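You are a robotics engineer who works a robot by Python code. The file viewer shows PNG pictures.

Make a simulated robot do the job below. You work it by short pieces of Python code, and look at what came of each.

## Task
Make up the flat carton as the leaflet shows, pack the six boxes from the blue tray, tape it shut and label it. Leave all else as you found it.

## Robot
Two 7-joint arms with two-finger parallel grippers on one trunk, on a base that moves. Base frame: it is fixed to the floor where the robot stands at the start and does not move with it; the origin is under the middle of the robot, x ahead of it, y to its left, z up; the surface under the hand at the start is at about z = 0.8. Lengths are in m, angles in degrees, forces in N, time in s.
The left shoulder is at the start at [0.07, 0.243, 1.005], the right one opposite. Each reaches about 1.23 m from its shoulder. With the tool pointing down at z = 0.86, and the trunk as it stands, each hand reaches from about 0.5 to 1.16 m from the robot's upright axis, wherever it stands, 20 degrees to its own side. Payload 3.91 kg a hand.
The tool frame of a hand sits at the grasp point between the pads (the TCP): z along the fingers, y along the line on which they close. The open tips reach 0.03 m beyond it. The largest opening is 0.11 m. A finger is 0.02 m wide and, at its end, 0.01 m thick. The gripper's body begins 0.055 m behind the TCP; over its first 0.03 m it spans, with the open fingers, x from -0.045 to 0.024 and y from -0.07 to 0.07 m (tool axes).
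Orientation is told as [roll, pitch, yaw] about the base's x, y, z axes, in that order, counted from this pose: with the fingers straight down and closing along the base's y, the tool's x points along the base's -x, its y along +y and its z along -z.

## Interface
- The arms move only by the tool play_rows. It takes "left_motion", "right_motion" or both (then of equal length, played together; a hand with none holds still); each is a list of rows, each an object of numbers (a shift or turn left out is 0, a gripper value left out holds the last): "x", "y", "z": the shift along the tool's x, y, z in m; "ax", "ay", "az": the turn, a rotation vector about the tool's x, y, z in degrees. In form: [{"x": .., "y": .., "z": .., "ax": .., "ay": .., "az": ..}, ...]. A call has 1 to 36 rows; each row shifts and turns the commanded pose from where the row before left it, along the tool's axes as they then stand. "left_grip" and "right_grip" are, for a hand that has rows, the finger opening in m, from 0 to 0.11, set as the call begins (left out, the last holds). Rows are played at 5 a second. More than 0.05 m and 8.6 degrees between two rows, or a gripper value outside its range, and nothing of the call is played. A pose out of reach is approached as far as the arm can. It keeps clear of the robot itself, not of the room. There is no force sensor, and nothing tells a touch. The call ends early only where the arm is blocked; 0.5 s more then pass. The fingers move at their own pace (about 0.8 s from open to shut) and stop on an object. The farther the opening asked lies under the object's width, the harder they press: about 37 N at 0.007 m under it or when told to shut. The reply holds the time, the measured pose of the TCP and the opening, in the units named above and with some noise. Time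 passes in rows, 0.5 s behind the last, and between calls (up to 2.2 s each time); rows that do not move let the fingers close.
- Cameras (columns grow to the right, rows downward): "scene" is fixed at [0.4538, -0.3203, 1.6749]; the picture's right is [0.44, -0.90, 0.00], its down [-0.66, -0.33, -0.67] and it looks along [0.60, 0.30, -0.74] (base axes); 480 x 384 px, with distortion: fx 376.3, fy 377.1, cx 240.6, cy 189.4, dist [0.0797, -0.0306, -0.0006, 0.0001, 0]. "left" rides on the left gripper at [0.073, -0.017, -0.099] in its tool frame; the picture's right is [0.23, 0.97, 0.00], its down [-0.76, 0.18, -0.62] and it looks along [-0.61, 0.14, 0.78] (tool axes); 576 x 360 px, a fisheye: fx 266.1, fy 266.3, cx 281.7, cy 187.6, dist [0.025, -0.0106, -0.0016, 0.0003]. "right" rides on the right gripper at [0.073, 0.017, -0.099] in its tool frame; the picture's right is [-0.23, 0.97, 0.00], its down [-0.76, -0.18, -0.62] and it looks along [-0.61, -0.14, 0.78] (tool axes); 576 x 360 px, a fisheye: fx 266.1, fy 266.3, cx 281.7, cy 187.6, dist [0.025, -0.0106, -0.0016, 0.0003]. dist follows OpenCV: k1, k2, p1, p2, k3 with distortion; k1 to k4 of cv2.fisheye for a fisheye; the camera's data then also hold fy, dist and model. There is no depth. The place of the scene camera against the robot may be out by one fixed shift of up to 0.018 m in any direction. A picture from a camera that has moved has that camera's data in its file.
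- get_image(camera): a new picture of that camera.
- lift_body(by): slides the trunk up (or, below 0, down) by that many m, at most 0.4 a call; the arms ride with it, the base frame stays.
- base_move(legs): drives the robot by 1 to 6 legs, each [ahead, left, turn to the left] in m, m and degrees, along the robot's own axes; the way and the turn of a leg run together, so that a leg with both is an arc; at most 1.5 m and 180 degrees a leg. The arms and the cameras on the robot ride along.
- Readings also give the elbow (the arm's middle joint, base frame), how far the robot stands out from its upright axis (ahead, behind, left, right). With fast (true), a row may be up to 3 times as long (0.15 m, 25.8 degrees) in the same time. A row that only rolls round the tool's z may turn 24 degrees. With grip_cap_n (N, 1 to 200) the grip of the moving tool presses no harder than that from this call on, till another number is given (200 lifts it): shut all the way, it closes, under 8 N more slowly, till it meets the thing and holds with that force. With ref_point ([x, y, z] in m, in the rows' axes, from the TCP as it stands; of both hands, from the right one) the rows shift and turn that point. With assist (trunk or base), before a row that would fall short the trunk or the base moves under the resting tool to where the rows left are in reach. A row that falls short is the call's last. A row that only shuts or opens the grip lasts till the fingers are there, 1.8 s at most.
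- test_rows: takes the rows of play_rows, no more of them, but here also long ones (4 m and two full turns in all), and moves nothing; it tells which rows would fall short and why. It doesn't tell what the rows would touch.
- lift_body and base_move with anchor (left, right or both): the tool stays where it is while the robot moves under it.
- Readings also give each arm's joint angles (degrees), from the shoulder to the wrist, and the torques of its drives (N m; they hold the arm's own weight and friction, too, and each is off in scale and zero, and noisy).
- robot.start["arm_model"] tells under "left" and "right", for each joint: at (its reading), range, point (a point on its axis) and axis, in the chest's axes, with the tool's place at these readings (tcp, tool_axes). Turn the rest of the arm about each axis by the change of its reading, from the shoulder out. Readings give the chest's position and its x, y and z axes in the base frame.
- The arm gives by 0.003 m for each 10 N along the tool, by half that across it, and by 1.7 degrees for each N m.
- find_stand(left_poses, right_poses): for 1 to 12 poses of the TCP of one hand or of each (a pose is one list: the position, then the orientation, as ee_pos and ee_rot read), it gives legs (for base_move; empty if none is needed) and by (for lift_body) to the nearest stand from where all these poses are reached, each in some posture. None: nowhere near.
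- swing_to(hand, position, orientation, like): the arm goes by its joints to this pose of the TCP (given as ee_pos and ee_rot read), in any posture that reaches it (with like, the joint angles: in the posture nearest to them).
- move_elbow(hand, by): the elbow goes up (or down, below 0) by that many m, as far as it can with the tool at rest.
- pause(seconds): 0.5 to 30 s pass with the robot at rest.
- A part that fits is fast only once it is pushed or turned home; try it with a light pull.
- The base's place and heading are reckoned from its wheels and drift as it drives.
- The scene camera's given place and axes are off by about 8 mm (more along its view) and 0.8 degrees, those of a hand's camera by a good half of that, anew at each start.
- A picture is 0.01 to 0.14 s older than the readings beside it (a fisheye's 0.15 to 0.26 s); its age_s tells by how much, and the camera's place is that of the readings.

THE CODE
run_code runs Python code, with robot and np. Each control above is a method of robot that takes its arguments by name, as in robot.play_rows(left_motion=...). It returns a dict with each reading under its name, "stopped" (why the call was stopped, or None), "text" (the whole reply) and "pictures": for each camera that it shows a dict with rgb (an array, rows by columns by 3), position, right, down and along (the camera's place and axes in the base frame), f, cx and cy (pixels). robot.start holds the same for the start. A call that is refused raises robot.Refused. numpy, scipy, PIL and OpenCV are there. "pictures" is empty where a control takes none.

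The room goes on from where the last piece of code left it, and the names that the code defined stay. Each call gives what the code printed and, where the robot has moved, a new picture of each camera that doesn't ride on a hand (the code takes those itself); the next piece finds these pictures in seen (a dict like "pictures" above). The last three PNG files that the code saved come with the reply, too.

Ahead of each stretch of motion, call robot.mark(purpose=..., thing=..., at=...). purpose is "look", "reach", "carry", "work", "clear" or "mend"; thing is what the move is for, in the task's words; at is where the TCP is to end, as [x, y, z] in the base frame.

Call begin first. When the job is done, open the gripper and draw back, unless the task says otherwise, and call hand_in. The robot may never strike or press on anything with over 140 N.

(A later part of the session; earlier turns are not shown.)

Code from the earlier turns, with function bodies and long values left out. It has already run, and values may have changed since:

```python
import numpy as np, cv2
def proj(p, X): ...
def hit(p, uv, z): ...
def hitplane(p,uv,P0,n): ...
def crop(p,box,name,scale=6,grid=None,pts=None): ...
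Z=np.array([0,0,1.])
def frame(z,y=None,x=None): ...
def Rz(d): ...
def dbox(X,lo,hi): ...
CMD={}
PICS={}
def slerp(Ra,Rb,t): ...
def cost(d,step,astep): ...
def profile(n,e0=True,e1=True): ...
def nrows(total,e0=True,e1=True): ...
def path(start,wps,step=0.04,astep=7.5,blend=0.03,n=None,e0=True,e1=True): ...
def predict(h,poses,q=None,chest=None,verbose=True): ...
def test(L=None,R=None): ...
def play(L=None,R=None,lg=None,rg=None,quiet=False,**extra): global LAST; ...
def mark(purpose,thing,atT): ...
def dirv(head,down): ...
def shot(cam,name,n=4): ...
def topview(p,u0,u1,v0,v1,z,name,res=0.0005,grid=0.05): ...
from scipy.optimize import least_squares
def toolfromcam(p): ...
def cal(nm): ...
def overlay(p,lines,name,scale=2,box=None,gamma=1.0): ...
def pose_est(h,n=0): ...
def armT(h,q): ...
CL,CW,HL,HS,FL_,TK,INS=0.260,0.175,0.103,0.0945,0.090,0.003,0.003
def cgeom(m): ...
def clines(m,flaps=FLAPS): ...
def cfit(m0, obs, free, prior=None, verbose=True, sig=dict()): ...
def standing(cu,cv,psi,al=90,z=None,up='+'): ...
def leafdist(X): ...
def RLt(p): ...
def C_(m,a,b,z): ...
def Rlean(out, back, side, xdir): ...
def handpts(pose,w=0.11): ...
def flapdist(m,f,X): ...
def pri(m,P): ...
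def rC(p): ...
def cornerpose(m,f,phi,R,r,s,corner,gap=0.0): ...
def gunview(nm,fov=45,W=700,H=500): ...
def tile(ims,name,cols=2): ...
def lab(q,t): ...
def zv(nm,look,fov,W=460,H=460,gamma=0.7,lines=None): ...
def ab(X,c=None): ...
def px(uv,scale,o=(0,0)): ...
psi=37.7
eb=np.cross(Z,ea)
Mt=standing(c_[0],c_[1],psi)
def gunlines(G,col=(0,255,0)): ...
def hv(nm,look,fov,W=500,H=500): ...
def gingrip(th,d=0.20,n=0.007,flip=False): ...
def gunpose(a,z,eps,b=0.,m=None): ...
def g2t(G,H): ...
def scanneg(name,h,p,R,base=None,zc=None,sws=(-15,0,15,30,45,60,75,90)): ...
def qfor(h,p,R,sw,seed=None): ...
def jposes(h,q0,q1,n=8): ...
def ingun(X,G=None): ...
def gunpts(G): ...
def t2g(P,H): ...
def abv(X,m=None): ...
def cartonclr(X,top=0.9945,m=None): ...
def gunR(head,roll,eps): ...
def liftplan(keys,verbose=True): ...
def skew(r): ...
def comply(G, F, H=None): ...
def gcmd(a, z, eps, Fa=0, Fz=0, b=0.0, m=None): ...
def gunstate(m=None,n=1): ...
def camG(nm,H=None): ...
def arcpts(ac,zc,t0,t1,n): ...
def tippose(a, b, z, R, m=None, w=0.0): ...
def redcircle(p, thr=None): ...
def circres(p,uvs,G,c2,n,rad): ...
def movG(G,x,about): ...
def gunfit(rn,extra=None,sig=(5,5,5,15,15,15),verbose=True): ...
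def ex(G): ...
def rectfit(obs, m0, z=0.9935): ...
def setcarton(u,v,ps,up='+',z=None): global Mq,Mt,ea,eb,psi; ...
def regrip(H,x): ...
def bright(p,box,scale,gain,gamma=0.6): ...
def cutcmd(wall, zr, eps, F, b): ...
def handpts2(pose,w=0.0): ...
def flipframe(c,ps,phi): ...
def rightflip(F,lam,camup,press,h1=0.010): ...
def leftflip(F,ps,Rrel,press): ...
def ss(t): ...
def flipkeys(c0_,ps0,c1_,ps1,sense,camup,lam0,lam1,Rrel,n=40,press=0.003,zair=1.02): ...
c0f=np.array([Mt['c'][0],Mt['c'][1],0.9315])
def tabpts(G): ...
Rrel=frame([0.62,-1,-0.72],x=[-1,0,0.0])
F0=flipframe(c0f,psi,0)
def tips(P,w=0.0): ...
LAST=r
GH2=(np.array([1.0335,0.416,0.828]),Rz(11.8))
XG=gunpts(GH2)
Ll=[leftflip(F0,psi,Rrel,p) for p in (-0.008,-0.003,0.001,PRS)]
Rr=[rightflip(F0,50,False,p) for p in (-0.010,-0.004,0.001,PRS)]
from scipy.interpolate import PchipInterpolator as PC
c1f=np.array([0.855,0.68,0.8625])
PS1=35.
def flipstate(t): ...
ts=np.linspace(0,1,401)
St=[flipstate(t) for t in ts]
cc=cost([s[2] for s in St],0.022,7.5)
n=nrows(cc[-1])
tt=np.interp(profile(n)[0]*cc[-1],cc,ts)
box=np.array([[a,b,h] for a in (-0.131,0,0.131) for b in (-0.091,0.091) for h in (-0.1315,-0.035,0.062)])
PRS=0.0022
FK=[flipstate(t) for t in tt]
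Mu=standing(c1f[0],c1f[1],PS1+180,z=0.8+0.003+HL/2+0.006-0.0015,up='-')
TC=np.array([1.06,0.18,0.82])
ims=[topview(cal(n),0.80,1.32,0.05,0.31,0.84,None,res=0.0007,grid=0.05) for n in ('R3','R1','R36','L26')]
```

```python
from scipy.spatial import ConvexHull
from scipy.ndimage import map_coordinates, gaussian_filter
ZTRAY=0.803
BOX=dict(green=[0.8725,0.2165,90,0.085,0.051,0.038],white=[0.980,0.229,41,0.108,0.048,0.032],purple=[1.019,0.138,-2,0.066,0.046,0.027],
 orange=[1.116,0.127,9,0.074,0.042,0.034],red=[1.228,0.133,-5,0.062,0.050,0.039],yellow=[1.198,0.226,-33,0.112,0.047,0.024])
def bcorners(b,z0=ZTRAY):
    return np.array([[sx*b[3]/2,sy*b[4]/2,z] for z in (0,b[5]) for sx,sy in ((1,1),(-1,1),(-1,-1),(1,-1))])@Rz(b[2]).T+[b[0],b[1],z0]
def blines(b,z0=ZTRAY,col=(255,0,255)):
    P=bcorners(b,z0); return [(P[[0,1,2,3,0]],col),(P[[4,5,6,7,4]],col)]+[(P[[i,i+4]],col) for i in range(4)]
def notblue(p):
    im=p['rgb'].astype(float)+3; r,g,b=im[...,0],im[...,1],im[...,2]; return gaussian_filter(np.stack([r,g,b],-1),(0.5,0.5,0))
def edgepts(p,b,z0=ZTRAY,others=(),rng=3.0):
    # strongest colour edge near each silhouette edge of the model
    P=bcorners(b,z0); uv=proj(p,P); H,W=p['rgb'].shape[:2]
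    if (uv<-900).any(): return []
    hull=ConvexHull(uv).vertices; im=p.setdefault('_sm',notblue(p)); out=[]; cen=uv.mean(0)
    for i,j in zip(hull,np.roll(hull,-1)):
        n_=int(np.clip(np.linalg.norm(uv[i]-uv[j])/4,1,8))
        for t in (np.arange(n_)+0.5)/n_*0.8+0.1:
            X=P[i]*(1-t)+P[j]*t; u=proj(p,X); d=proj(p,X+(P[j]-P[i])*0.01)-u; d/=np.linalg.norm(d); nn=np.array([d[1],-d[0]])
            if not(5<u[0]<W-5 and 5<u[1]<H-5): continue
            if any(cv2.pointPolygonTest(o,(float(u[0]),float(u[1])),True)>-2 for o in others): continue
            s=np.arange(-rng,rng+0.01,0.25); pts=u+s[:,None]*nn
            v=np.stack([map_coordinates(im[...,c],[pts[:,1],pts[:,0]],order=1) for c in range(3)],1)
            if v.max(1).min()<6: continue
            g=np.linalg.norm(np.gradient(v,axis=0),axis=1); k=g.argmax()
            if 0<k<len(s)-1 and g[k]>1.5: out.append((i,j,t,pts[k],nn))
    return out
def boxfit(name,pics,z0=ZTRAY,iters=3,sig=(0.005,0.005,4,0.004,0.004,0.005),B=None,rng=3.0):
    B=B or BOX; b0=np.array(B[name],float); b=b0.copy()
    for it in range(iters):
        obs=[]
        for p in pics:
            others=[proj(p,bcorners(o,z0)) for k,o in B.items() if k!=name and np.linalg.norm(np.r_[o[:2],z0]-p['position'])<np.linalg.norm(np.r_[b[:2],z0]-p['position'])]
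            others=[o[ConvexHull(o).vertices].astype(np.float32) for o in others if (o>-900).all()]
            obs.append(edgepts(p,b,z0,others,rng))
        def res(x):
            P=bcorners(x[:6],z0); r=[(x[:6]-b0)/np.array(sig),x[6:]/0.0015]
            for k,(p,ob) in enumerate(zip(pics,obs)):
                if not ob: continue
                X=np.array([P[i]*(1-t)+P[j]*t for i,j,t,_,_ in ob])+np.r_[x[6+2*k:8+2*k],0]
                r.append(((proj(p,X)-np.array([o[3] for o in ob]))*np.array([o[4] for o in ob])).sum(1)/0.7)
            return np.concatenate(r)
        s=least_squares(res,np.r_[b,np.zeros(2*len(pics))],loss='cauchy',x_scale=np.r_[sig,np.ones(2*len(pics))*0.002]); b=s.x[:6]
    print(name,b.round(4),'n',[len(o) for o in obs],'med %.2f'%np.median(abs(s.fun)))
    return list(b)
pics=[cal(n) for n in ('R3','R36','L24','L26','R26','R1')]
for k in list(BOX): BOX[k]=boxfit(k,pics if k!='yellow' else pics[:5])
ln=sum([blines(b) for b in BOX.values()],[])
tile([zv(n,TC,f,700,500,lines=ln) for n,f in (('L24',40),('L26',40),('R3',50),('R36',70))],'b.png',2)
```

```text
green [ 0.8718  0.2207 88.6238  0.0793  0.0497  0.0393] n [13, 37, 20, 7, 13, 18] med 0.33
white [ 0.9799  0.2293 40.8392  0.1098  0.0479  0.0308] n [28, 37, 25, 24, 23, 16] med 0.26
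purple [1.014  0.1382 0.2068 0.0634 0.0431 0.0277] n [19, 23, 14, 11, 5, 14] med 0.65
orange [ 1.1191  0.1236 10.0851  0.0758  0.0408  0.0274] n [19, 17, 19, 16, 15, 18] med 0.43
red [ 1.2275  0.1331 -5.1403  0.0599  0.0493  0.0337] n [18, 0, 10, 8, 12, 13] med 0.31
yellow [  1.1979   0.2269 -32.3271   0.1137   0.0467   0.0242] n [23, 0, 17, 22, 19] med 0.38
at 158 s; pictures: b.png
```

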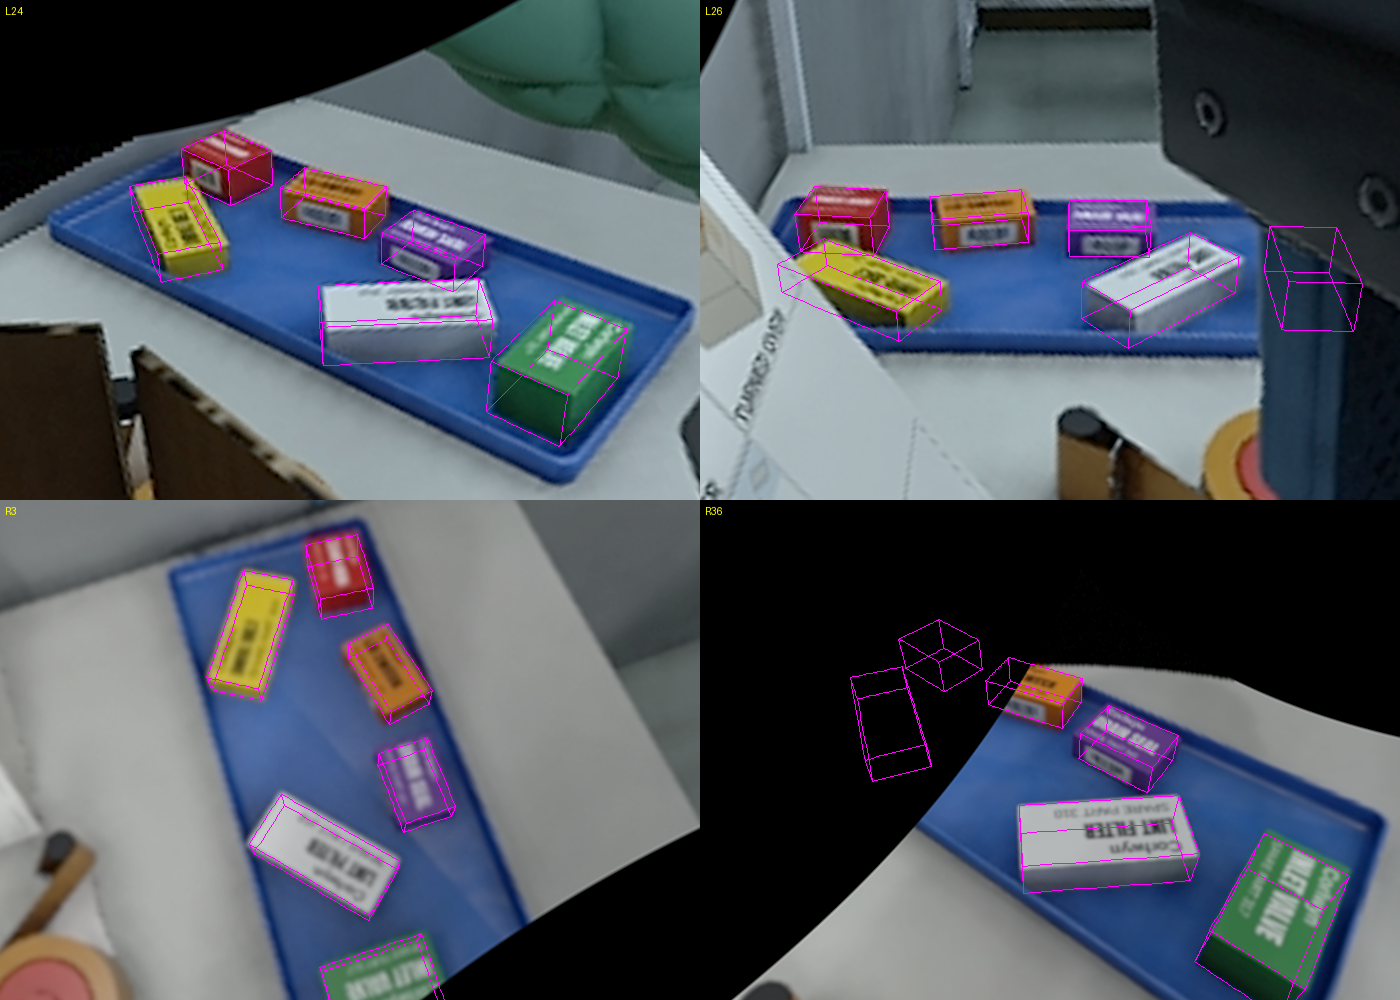

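```python
BOX['green']=[0.8722,0.218,89.3,0.084,0.050,0.039]; BOX['orange'][5]=0.029; BOX['purple'][0]=1.016; BOX['red'][5]=0.035
CAMH=dict(white=221,yellow=148,green=90,red=175,orange=190,purple=180)
def pickpose(k,dz=0.0):
    b=BOX[k]; h=b[2]+180*round((CAMH[k]-b[2])/180); z=max(ZTRAY+b[5]+0.012,ZTRAY+0.036)
    return np.array([b[0],b[1],z+dz]),frame(-Z,x=dirv(h,0))
ea_=dirv(PS1,0); eb_=np.cross(Z,ea_)
Fend=FK[-1][0]; Fd=(Fend[0]-Z*0.0035,Fend[1])
Ll=[leftflip((Fend[0]-Z*0.002,Fend[1]),PS1,Rrel,0.001),leftflip(Fd,PS1,Rrel,-0.001),leftflip(Fd,PS1,Rrel,-0.005)]
Rr=[rightflip((Fend[0]-Z*0.002,Fend[1]),-40,False,0.001),rightflip(Fd,-40,False,-0.001),rightflip(Fd,-40,False,-0.005)]
PH=pickpose('white',0.11); p0,R0r=Rr[-1]
q0=np.array(LAST['right_joint angles']); q1,e=qfor('right',*PH,55); print(q0,q1.round(0)); J=jposes('right',q0,q1,4)
wr=[(p0-eb_*0.03+Z*0.035,R0r),(np.array([0.965,0.44,0.975]),J[1][1]),(np.array([0.97,0.36,0.98]),J[2][1]),(np.array([0.975,0.285,0.975]),J[3][1]),PH]
R2=path(Rr[-1],wr,step=0.045,astep=8.2,blend=0.02)
L2=path(Ll[-1],[(Ll[-1][0]+eb_*0.025-ea_*0.03+Z*0.02,Ll[-1][1])],n=6); L2+=[L2[-1]]*(len(R2)-6)
Mu_=standing(c1f[0],c1f[1],PS1)
def openclr(X,c=c1f,ps=PS1):
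    Y=(X-np.r_[c[:2],0])@Rz(ps); return dbox(Y,[-0.131,-0.091,0.8],[0.131,0.091,0.997]).min()
qs=predict('right',Rr+R2)
for P,q in zip(R2,qs[3:]):
    Hh=handpts2(P,0.08); print(P[0].round(3),'carton %.3f gun %.3f leaf %.3f'%(openclr(Hh),np.linalg.norm(np.r_[Hh,tips(P,0.08)][:,None]-XG[None],axis=2).min(),leafdist(Hh).min()),q.round(0))
test(Ll+L2,Rr+R2)
for k in CAMH: scanneg(k,'right',*pickpose(k),sws=(30,50,70))
for a in (-0.066,0,0.066): scanneg('place %.2f'%a,'right',np.r_[c1f[:2],0.842]+ea_*a-eb_*0.02,frame(-Z,x=eb_),sws=(30,50,70))
```

```text
[ 49.8  32.6 -72.2  73.3 109.3 -52.4 103.5] [ 19.  44. -26. 102.  48. -98.  19.]
predict right n 19 ikerr 0.0001 margin 42 (j4) {'shelf': np.float64(0.551), 'table': np.float64(0.159), 'wall': np.float64(0.213)} q_end [ 56.  61. -82. 102.  69. -73.  34.] sw 93
[0.934 0.568 0.902] carton 0.054 gun 0.047 leaf 0.095 [ 50.  33. -72.  72. 110. -54. 102.]
[0.946 0.541 0.927] carton 0.090 gun 0.048 leaf 0.099 [ 51.  36. -71.  76. 111. -56. 100.]
[0.952 0.51  0.942] carton 0.118 gun 0.055 leaf 0.106 [ 51.  39. -71.  78. 109. -58.  94.]
[0.957 0.48  0.956] carton 0.142 gun 0.077 leaf 0.114 [ 51.  42. -71.  81. 108. -60.  88.]
[0.963 0.449 0.97 ] carton 0.166 gun 0.076 leaf 0.123 [ 52.  45. -70.  84. 107. -62.  81.]
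[0.966 0.424 0.976] carton 0.183 gun 0.076 leaf 0.132 [ 52.  48. -71.  86. 105. -64.  75.]
[0.967 0.401 0.977] carton 0.196 gun 0.083 leaf 0.142 [ 53.  49. -71.  88. 103. -65.  69.]
[0.969 0.378 0.979] carton 0.209 gun 0.095 leaf 0.155 [ 53.  51. -72.  90. 100. -65.  63.]
[0.97  0.355 0.979] carton 0.222 gun 0.111 leaf 0.169 [ 53.  53. -73.  92.  97. -66.  58.]
[0.972 0.332 0.978] carton 0.234 gun 0.112 leaf 0.182 [ 54.  55. -74.  94.  93. -67.  53.]
[0.973 0.309 0.977] carton 0.247 gun 0.116 leaf 0.197 [ 54.  57. -75.  96.  89. -68.  48.]
[0.975 0.286 0.974] carton 0.260 gun 0.121 leaf 0.213 [ 54.  59. -76.  98.  85. -68.  44.]
[0.977 0.267 0.969] carton 0.271 gun 0.125 leaf 0.223 [ 55.  60. -78.  99.  80. -70.  41.]
[0.978 0.248 0.962] carton 0.280 gun 0.134 leaf 0.233 [ 56.  61. -80. 101.  75. -71.  38.]
[0.979 0.235 0.958] carton 0.284 gun 0.142 leaf 0.241 [ 56.  61. -81. 102.  71. -72.  35.]
[0.98  0.229 0.956] carton 0.286 gun 0.146 leaf 0.245 [ 56.  61. -82. 102.  69. -73.  34.]
predict left n 19 ikerr 0.0002 margin 37 (j2) {'shelf': np.float64(0.049), 'table': np.float64(0.13), 'wall': np.float64(0.244)} q_end [ 10.  17.  -9.  91.  64. -59.  16.] sw 23
predict right n 19 ikerr 0.0001 margin 42 (j4) {'shelf': np.float64(0.551), 'table': np.float64(0.159), 'wall': np.float64(0.213)} q_end [ 56.  61. -82. 102.  69. -73.  34.] sw 93
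every row is in reach
white         | 30:m15(j6) q567 24 -99 0 | 50:m23(j6) q567 39 -91 12 | 70:m33(j6) q567 52 -81 22 
yellow        | 30:m26(j6) q567 26 -88 59 | 50:m31(j6) q567 43 -83 67 | 70:m39(j6) q567 59 -75 73 
green         | 30:m12(j6) q567 23 -102 136 | 50:m20(j6) q567 37 -94 150 | 70:m9(j7) q567 47 -83 162 
red           | 30:m26(j6) q567 26 -88 25 | 50:m31(j6) q567 43 -83 33 | 70:m39(j6) q567 60 -75 38 
orange        | 30:m19(j6) q567 25 -95 15 | 50:m26(j6) q567 41 -88 25 | 70:m36(j6) q567 56 -78 34 
purple        | 30:m15(j6) q567 24 -99 31 | 50:m23(j6) q567 39 -91 43 | 70:m34(j6) q567 52 -80 53 
place -0.07   | 30:m19(j6) q567 25 -95 127 | 50:m26(j6) q567 41 -88 138 | 70:m24(j7) q567 55 -78 147 
place 0.00    | 30:m22(j6) q567 26 -92 123 | 50:m28(j6) q567 42 -86 132 | 70:m31(j7) q567 57 -77 140 
place 0.07    | 30:m23(j2) q567 26 -87 118 | 50:m28(j2) q567 43 -82 126 | 70:m31(j2) q567 60 -74 131
at 158 s; pictures: scene
```

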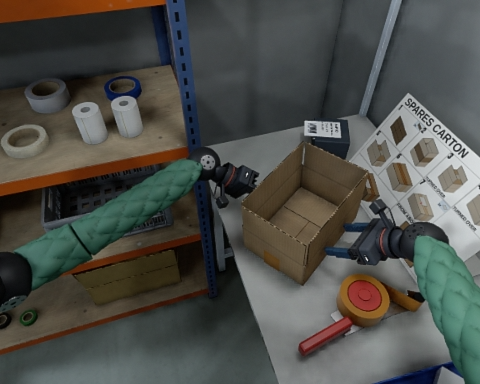

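```python
CU=dict(c=np.r_[c1f[:2],0],ps=PS1)
SLOT=dict(white=(0.066,0.806),yellow=(-0.066,0.806),green=(0.0,0.803),red=(-0.066,0.830),orange=(0.066,0.837),purple=(0.0,0.842))
def placepose(k,dz=0.0,side=1,b=0.021):
    e1=dirv(CU['ps'],0); e2=np.cross(Z,e1); a,zb=SLOT[k]; zg=pickpose(k)[0][2]-ZTRAY
    return CU['c']+e1*a-side*e2*b+Z*(zb+zg+dz),frame(-Z,x=side*e2)
def transfer(P0,P1,ztop=1.075,z0=0.10,step=0.047):
    # from the tray (P0) over the gun and the upright flap, down into the carton (P1)
    p0,p1=P0[0],P1[0]; d=p1-p0; d[2]=0; L=np.linalg.norm(d); u=d/L
    wp=[(p0+Z*0.05,P0[1]),(np.r_[p0[:2],p0[2]+z0+0.03]+u*0.05,slerp(P0[1],P1[1],0.15)),(np.r_[p1[:2],ztop]-u*0.17,slerp(P0[1],P1[1],0.8)),(np.r_[p1[:2],ztop],P1[1]),P1]
    return wp
q=qs[-1]; P=PH
for k in ('white','yellow','green','red','orange','purple'):
    Pp=pickpose(k); Pl=placepose(k)
    if k!='white':
        wp=transfer(Pp,P)[::-1][1:]+[Pp]; rows=path(P,wp,step=0.047,astep=8.2,blend=0.035)
    else: rows=path(P,[Pp])
    print(k,'pick ',end=''); q=predict('right',rows,q=q)[-1]
    rows=path(Pp,transfer(Pp,Pl),step=0.047,astep=8.2,blend=0.035); print(k,'place',end=''); q=predict('right',rows,q=q)[-1]; P=Pl
    pp,RR,PP=armT('right',q); print('   elbow',PP[3].round(2))
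```

```text
white pick predict right n 3 ikerr 0.0000 margin 45 (j4) {'shelf': np.float64(0.74), 'table': np.float64(0.186), 'wall': np.float64(0.28)} q_end [ 51.  57. -84.  93.  66. -65.  33.] sw 95
white placepredict right n 21 ikerr 0.0000 margin 22 (j6) {'shelf': np.float64(0.319), 'table': np.float64(0.189), 'wall': np.float64(0.28)} q_end [ 57.   9. -77.  54.  59. -76. 132.] sw 69
   elbow [0.78 0.24 1.17]
yellow pick predict right n 21 ikerr 0.0000 margin 23 (j6) {'shelf': np.float64(0.319), 'table': np.float64(0.179), 'wall': np.float64(0.062)} q_end [ 53.  43. -72.  56.  72. -69.  77.] sw 85
yellow placepredict right n 21 ikerr 0.0002 margin 19 (j7) {'shelf': np.float64(0.311), 'table': np.float64(0.182), 'wall': np.float64(0.062)} q_end [ 51.  19. -79.  78.  55. -80. 147.] sw 69
   elbow [0.8  0.14 1.14]
green pick predict right n 18 ikerr 0.0002 margin 0 (j7) {'shelf': np.float64(0.311), 'table': np.float64(0.194), 'wall': np.float64(0.369)} q_end [ 32.  58. -65. 107.  55. -73. 171.] sw 85
green placepredict right n 18 ikerr 0.0002 margin 0 (j7) {'shelf': np.float64(0.309), 'table': np.float64(0.194), 'wall': np.float64(0.376)} q_end [ 52.  15. -75.  68.  54. -81. 139.] sw 65
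   elbow [0.79 0.18 1.15]
red pick predict right n 22 ikerr 0.0000 margin 19 (j6) {'shelf': np.float64(0.309), 'table': np.float64(0.19), 'wall': np.float64(0.033)} q_end [ 51.  48. -69.  54.  74. -68.  42.] sw 87
red placepredict right n 22 ikerr 0.0002 margin 17 (j6) {'shelf': np.float64(0.311), 'table': np.float64(0.21), 'wall': np.float64(0.033)} q_end [ 50.  20. -75.  82.  54. -84. 147.] sw 66
   elbow [0.8  0.13 1.14]
orange pick predict right n 21 ikerr 0.0002 margin 17 (j6) {'shelf': np.float64(0.311), 'table': np.float64(0.184), 'wall': np.float64(0.141)} q_end [ 47.  58. -73.  76.  72. -65.  41.] sw 94
orange placepredict right n 21 ikerr 0.0002 margin 21 (j6) {'shelf': np.float64(0.319), 'table': np.float64(0.205), 'wall': np.float64(0.141)} q_end [ 56.  10. -74.  57.  57. -80. 133.] sw 66
   elbow [0.79 0.23 1.18]
purple pick predict right n 20 ikerr 0.0002 margin 20 (j6) {'shelf': np.float64(0.319), 'table': np.float64(0.183), 'wall': np.float64(0.244)} q_end [ 43.  62. -75.  91.  67. -64.  64.] sw 96
purple placepredict right n 20 ikerr 0.0002 margin 19 (j6) {'shelf': np.float64(0.309), 'table': np.float64(0.203), 'wall': np.float64(0.244)} q_end [ 53.  16. -74.  71.  55. -83. 140.] sw 65
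   elbow [0.8  0.17 1.16]
at 158 s; pictures: none, as the robot has not moved
```

```python
mark('carry','carton',Rr[1][0])
play(Ll[:2],Rr[:2],quiet=True)
mark('reach','white box',pickpose('white')[0])
play(Ll[2:]+L2,Rr[2:]+R2)
shot('scene','S54',12); shot('right','R54',6); shot('left','L54')
Mu=standing(c1f[0],c1f[1],PS1+180,z=0.8+0.0015+HL/2,up='-'); Mu['f']={'A+':90,'C+':90,'B+':90,'D+':90}
overlay(cal('S54'),clines(Mu,['A-','B-','C-','D-']),'s.png',scale=6,box=(215,110,405,300),gamma=0.6)
overlay(cal('R54'),sum([blines(b) for b in BOX.values()],[]),'r.png',scale=2,gamma=0.7)
```

```text
t 162.9 stopped: None
  left p [0.7428 0.7814 0.8965] z [ 0.78 -0.34 -0.52] w 0.0001  err [ 3.2 -1.   1.2] mm [-0.1  0.1  0.1] deg
     q [  9.9  17.1  -9.3  91.5  64.4 -59.3  15.8] sw 23 elbow [0.13 0.64 0.96] tau [24.12, 11.3, 9.08, 17.78, 0.41, 0.59, -0.26]
  right p [0.9797 0.2279 0.9584] z [ 0.    0.01 -1.  ] w 0.0798  err [-0.2 -1.4  2.6] mm [ 0.3 -0.1 -0.1] deg
     q [ 56.4  62.2 -81.6 103.5  69.  -72.4  35.3] sw 93 elbow [ 0.82 -0.22  1.31] tau [24.43, 22.4, 15.61, 3.17, 0.02, -0.01, 0.2]
at 163 s; pictures: scene, s.png, r.png
```

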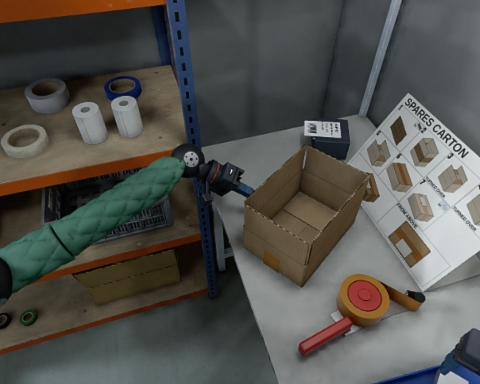

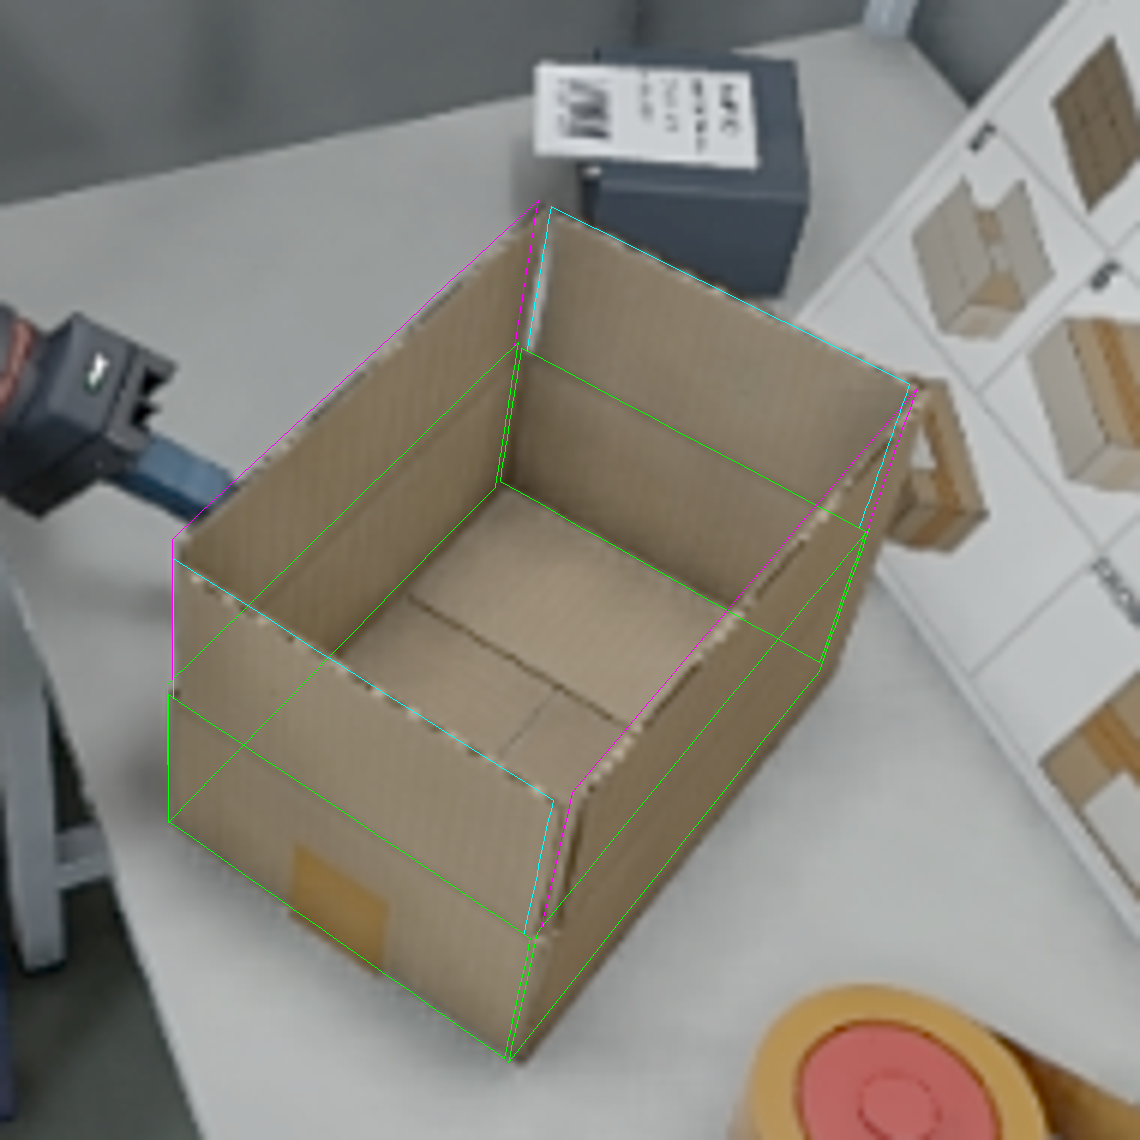

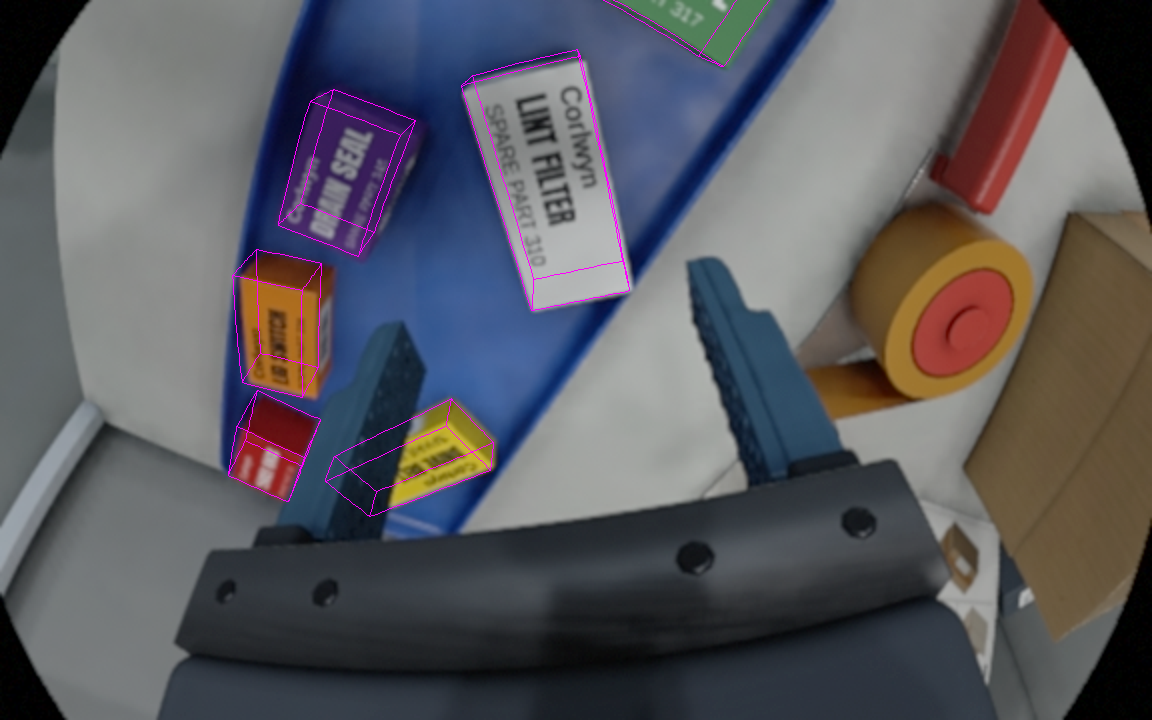

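```python
pics=[cal(n) for n in ('R54','R54','R3','R36','L24','L26','R26')]
BOX['purple']=[1.016,0.141,-2,0.066,0.047,0.027]; BOX['orange'][1]=0.1265
for k in ('white','purple','orange','red'): BOX[k]=boxfit(k,pics if k!='red' else [pics[0]]+pics[2:],rng=4)
S=cal('S54'); o=(215,110)
P=cgeom(Mu)
print({k:(proj(S,P[k]).round(0)) for k in ('A-0','A-1','B-0','B-1','C-0','C-1','D-0','D-1')})
tile([overlay(cal('R54'),sum([blines(b) for b in BOX.values()],[]),None,scale=4,box=(100,10,330,260),gamma=0.7),crop(S,(235,135,380,295),None,scale=6,grid=10)],'a.png',2)
```

```text
white [ 0.9809  0.2304 41.0666  0.1095  0.0494  0.0297] n [30, 30, 28, 38, 26, 27, 23] med 0.38
purple [ 1.0192  0.139  -3.1556  0.0659  0.0524  0.0157] n [25, 25, 22, 26, 11, 11, 6] med 0.48
orange [ 1.118   0.1252 10.436   0.0746  0.035   0.0287] n [35, 35, 18, 15, 18, 18, 16] med 0.43
red [ 1.2293  0.1344 -6.5798  0.0603  0.045   0.0338] n [28, 18, 0, 12, 10, 14] med 0.43
{'A-0': array([367., 174.]), 'A-1': array([310., 242.]), 'B-0': array([307., 243.]), 'B-1': array([243., 203.]), 'C-0': array([243., 199.]), 'C-1': array([304., 143.]), 'D-0': array([306., 144.]), 'D-1': array([366., 174.])}
at 163 s; pictures: a.png
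```

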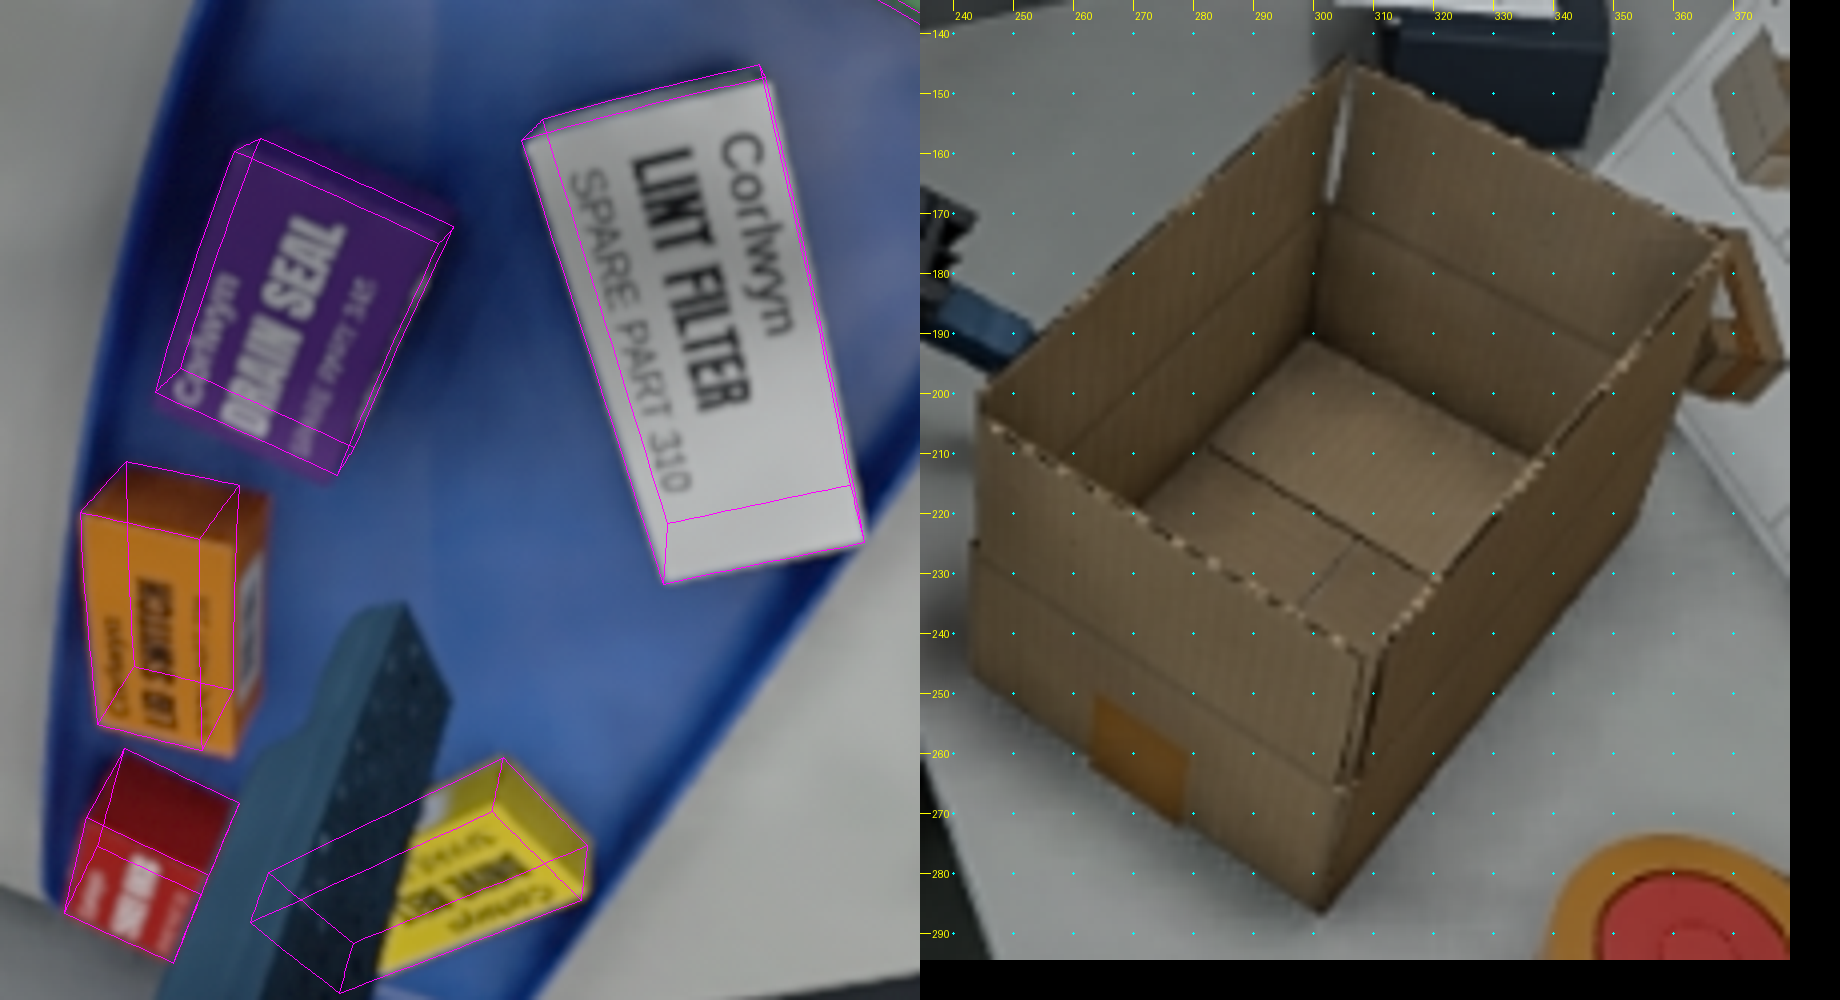

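```python
def cornerfit(name,obs,sig=(0.02,0.02,10,0.005,0.005,0.004),z0=ZTRAY):
    b0=np.array(BOX[name],float); P=bcorners(b0,z0); asg=[]
    for p,uv,top in obs:
        ks=range(4,8) if top else range(4); asg.append(min(ks,key=lambda k:np.linalg.norm(proj(p,P[k])-uv)))
    def res(x):
        P=bcorners(x,z0); return np.r_[np.concatenate([(proj(p,P[k])-uv)/0.8 for (p,uv,_),k in zip(obs,asg)]),(x-b0)/np.array(sig)]
    s=least_squares(res,b0,loss='soft_l1',x_scale=np.array(sig)); print(name,s.x.round(4),asg,'rms %.2f'%np.std(s.fun)); BOX[name]=list(s.x)
BOX['purple']=[1.016,0.141,-2,0.066,0.047,0.027]; BOX['orange']=[1.118,0.127,10,0.076,0.042,0.029]; BOX['red']=[1.2285,0.134,-5.5,0.060,0.049,0.035]
R54=cal('R54'); f=lambda uv:px(uv,4,(100,10))
cornerfit('orange',[(R54,f(u),True) for u in ((81,511),(232,543),(232,758),(97,728))]+[(R54,f(u),False) for u in ((126,462),(270,494))])
cornerfit('purple',[(R54,f(u),True) for u in ((328,486),(155,410))]+[(R54,f(u),False) for u in ((260,128),(457,208))]+[(cal('R36'),px(u,2),True) for u in ((1012,87),(1062,99),(1074,205),(1028,206))])
P=cgeom(Mu)
obs=[(S,'A-1m',(311.2,242)),(S,'A-0m',(368.7,174.7)),(S,'B-0m',(308,243.7)),(S,'B-1m',(244.5,204)),(S,'C-0m',(244.3,199.7)),(S,'C-1m',(305,144.2)),(S,'D-0m',(307,144.7)),(S,('D-0m','D-1m'),(350,165.5)),(S,'A+h1',(302,285.7)),(S,'A+h0',(353.7,220.7)),(S,'C+h0',(243.2,246))]
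Mu=cfit(Mu,obs,['x','y','rz','A-','B-','C-','D-'],sig={'A-':3,'B-':3,'C-':3,'D-':3})
CU=dict(c=np.r_[Mu['c'][:2],0],ps=np.degrees(np.arctan2(-Mu['R'][1,0],-Mu['R'][0,0]))); print(CU)
overlay(R54,sum([blines(b) for b in BOX.values()],[]),'a.png',scale=4,box=(100,10,330,260),gamma=0.7)
```

```text
orange [ 1.1181  0.1296 10.475   0.0761  0.0443  0.0278] [6, 5, 4, 7, 2, 1] rms 0.33
purple [ 1.0156  0.1398 -0.7501  0.068   0.0486  0.0274] [4, 7, 2, 1, 4, 7, 6, 5] rms 2.42
A-1m:0.5 A-0m:0.6 B-0m:0.1 B-1m:0.5 C-0m:0.4 C-1m:1.3 D-0m:0.3 D-0m/D-1m:0.1 A+h1:1.7 A+h0:1.7 C+h0:1.1
x 3.2(1.2) y -1.5(1.2) rz 0.1(0.3) A- -0.6(1.2) B- -2.1(1.3) C- -1.1(1.4) D- 0.5(1.6)
c [0.8582 0.6785 0.853 ] ea [-0.818 -0.576  0.   ] h [ 0.  0. -1.] al 90.0 {'A+': 90.0, 'C+': 90.0, 'B+': 90.0, 'D+': 90.0, 'A-': -0.6, 'B-': -2.1, 'C-': -1.1, 'D-': 0.5}
{'c': array([0.85820556, 0.67851171, 0.        ]), 'ps': np.float64(35.135502145891884)}
at 163 s; pictures: a.png
```

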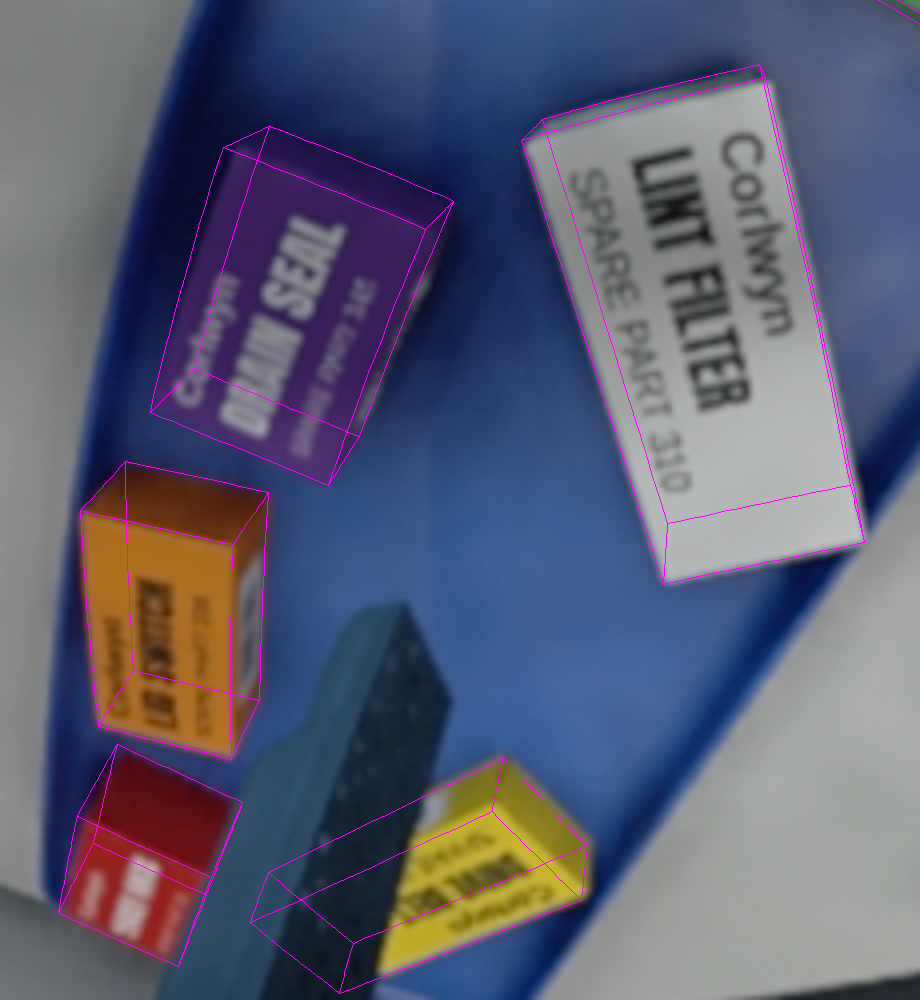

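```python
def grip(h,w,**kw):
    global LAST
    r=robot.play_rows(**{h+'_motion':[{}],h+'_grip':float(w)},**kw); LAST=r; print(h,'width',r[h+'_gripper_width'],'t',r.get('time')); return r
def heldpts(P,k):
    b=BOX[k]; zg=pickpose(k)[0][2]-ZTRAY
    return np.array([[sx*b[3]/2,sy*b[4]/2,z] for sx in (-1,0,1) for sy in (-1,1) for z in (zg,zg-b[5])])@P[1].T+P[0]
def wallclr(X):
    # distance of points to the carton's walls and upright flaps
    Y=(X-CU['c'])@Rz(CU['ps']); d=[]
    for lo,hi in (([0.128,-0.091,0.8],[0.1313,0.091,0.997]),([-0.1313,-0.091,0.8],[-0.128,0.091,0.997]),([-0.131,0.0877,0.8],[0.131,0.091,0.997]),([-0.131,-0.091,0.8],[0.131,-0.0877,0.997])): d.append(dbox(Y,lo,hi).min())
    return min(d)
def handdense(P,w):
    X=[[x,y,z] for x in (-0.045,0.024) for y in np.linspace(-0.057,0.057,4) for z in (-0.055,-0.07,-0.085)]
    X+=[[0.073+dx,0.017+dy,-0.099+dz] for dx in (-0.02,0.02) for dy in (-0.02,0.02) for dz in (-0.02,0.02)]
    X+=[[0.045*np.cos(t),0.045*np.sin(t),z] for t in np.radians(np.arange(0,360,30)) for z in (-0.11,-0.14)]
    X+=[[0.05*np.cos(t),0.05*np.sin(t),-0.17] for t in np.radians(np.arange(0,360,30))]
    return np.r_[np.array(X)@P[1].T+P[0],tips(P,w)]
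def minclr(rows,k=None,w=0.06):
    out=[]
    for A,B in zip(rows[:-1],rows[1:]):
        for t in (0,0.33,0.67):
            P=(A[0]*(1-t)+B[0]*t,slerp(A[1],B[1],t)); X=handdense(P,w)
            if k: X=np.r_[X,heldpts(P,k)]
            out.append((wallclr(X),np.linalg.norm(X[:,None]-XG[None],axis=2).min(),leafdist(X).min(),1.31-X[:,0].max()))
    print('clear: carton %.3f gun %.3f leaflet %.3f wall %.3f'%tuple(np.min(out,0)))
XG=gunpts(GH2)
k='white'; Pp=pickpose(k)
mark('reach','white box',Pp[0]); play(R=path(CMD['right'],[Pp],step=0.04),rg=0.068)
shot('right','R55'); grip('right',0.0,grip_cap_n=15); shot('right','R56')
Ph=placepose(k,0.17); wp=transfer(Pp,Ph)
rows=path(Pp,wp,step=0.047,astep=8.2,blend=0.035); minclr(rows,k); minclr([Ph]+path(Ph,[placepose(k)]),k); test(R=rows)
overlay(cal('R56'),blines(BOX[k]),'r.png',scale=2,gamma=0.7)
```

```text
t 164.0 stopped: None
  right p [0.9819 0.2305 0.846 ] z [ 0.  0. -1.] w 0.0679  err [1.  0.1 1.3] mm [ 0.2 -0.2  0.2] deg
     q [ 51.3  57.  -84.3  94.4  65.1 -65.   33.3] sw 95 elbow [ 0.82 -0.2   1.27] tau [24.68, 23.33, 16.38, 3.77, -0.31, 0.15, 0.04]
right width 0.0496 t None
clear: carton 0.011 gun 0.104 leaflet 0.148 wall 0.258
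clear: carton 0.005 gun 0.135 leaflet 0.095 wall 0.313
predict right n 17 ikerr 0.0001 margin 22 (j6) {'shelf': np.float64(0.322), 'table': np.float64(0.205), 'wall': np.float64(0.279)} q_end [ 63.  14. -74.  68.  63. -89. 138.] sw 68
every row is in reach
at 166 s; pictures: scene, r.png
```

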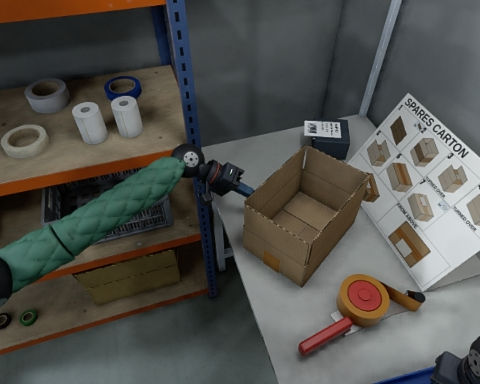

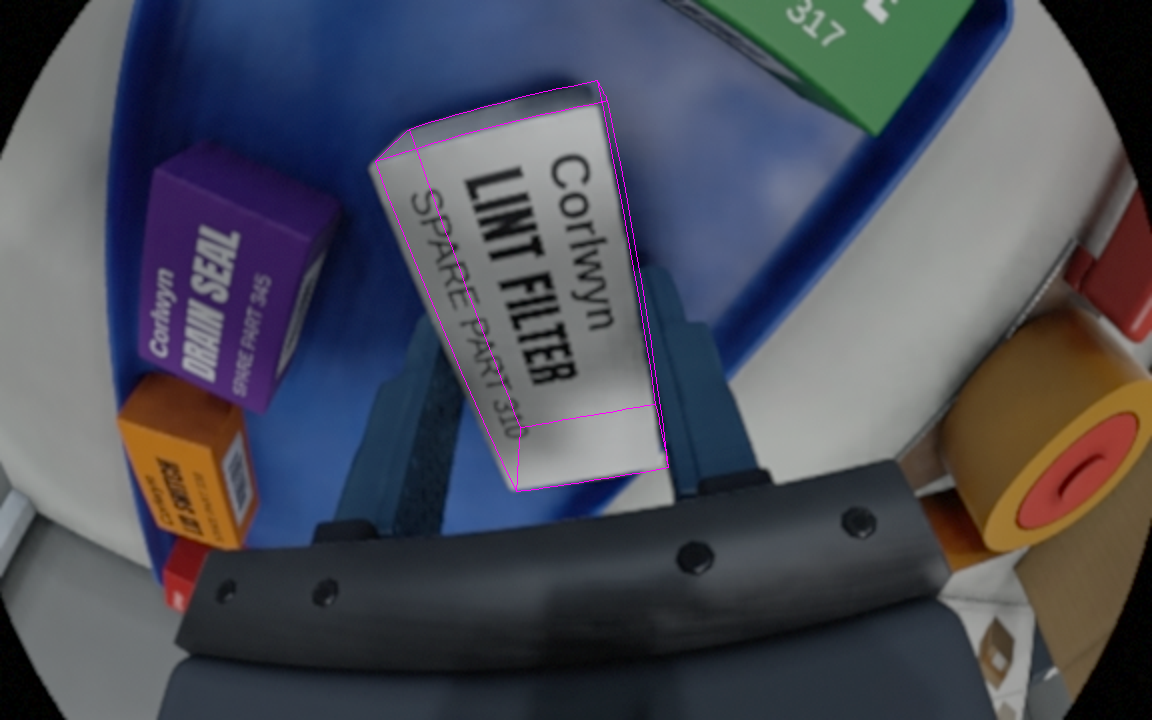

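```python
for kk in SLOT: SLOT[kk]=(np.sign(SLOT[kk][0])*0.065,SLOT[kk][1])
Ph=placepose(k,0.16); rows=path(Pp,transfer(Pp,Ph),step=0.047,astep=8.2,blend=0.035); minclr(rows,k)
mark('carry','white box',placepose(k)[0]); play(R=rows)
shot('right','R57',6); shot('scene','S57',8)
overlay(cal('R57'),clines(Mu,['A-','B-','C-','D-']),'r.png',scale=2,gamma=0.6)
overlay(cal('S57'),[],'s.png',scale=5,box=(215,60,425,300),gamma=0.6)
```

```text
clear: carton 0.011 gun 0.104 leaflet 0.148 wall 0.258
t 170.2 stopped: None
  right p [0.9245 0.6962 1.0084] z [ 0. -0. -1.] w 0.0496  err [ 1.  -2.5  0.7] mm [-0.  -0.1 -0.1] deg
     q [ 63.2  15.6 -74.1  70.7  62.5 -88.3 139.3] sw 69 elbow [0.83 0.19 1.23] tau [39.75, 1.53, 17.79, 6.25, -0.16, 0.17, 0.13]
at 170 s; pictures: scene, r.png, s.png
```

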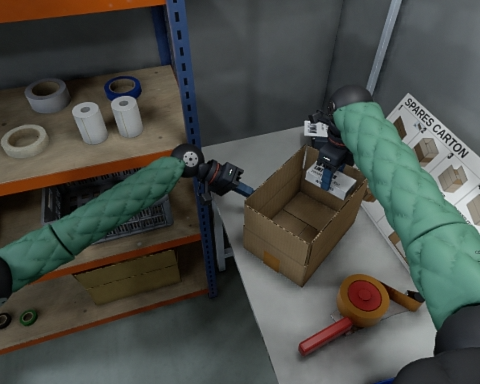

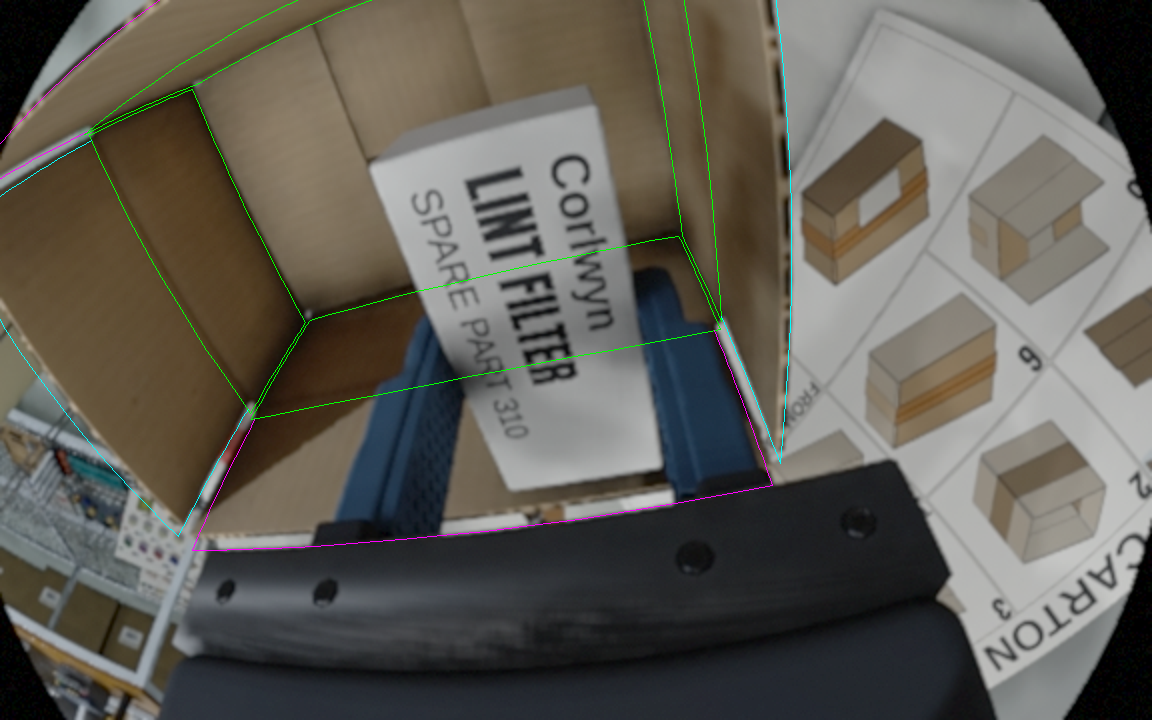

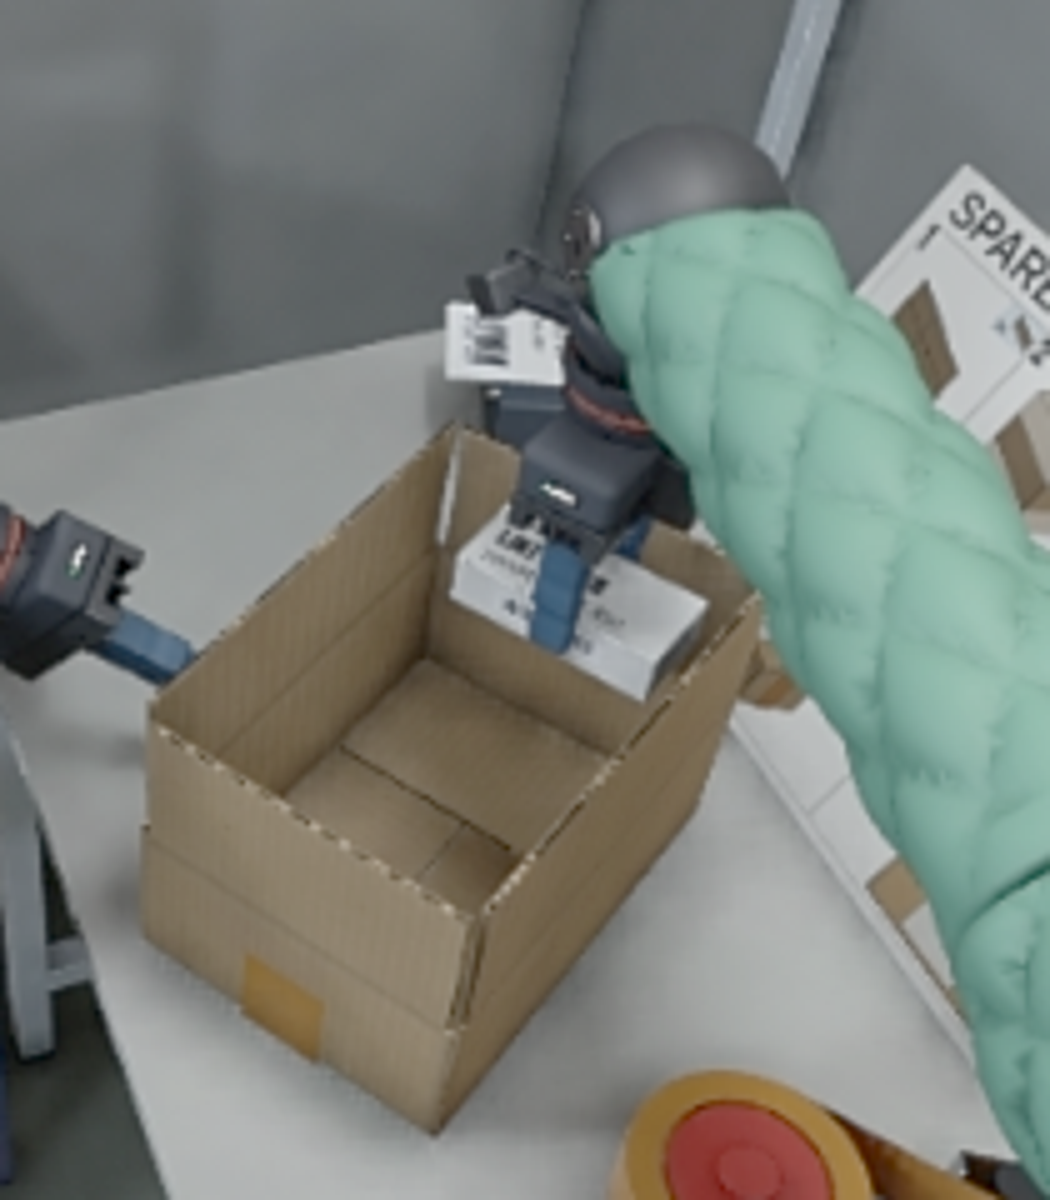

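```python
R57=cal('R57'); pT,RT_=toolfromcam(PICS['R57'])
def intool(X): return RT_.T@(X-pT)
for nm,uv,z in (('far flap inner',(765,60),0.9895),('far flap inner',(778,300),0.9895),('left flap inner',(120,45),0.994),('right flap inner',(560,506),0.994),('near flap',(40,375),0.9895)): print(nm,(intool(hit(R57,px(uv,2),z))*1000).round(1))
for nm,uv in (('rail corner R',(895,460)),('rail corner L',(210,551))): print(nm,(intool(hitplane(R57,px(uv,2),pT-RT_[:,2]*0.055,RT_[:,2]))*1000).round(1))
```

```text
far flap inner [61.1 61.  17.8]
far flap inner [ 0.6 61.4 18. ]
left flap inner [110.2 -73.5  12.9]
right flap inner [-62.2 -11.   13.5]
near flap [  37.2 -199.3   17.4]
rail corner R [ 23.3  53.4 -55. ]
rail corner L [ 23.4 -52.3 -55. ]
at 170 s; pictures: none, as the robot has not moved
```

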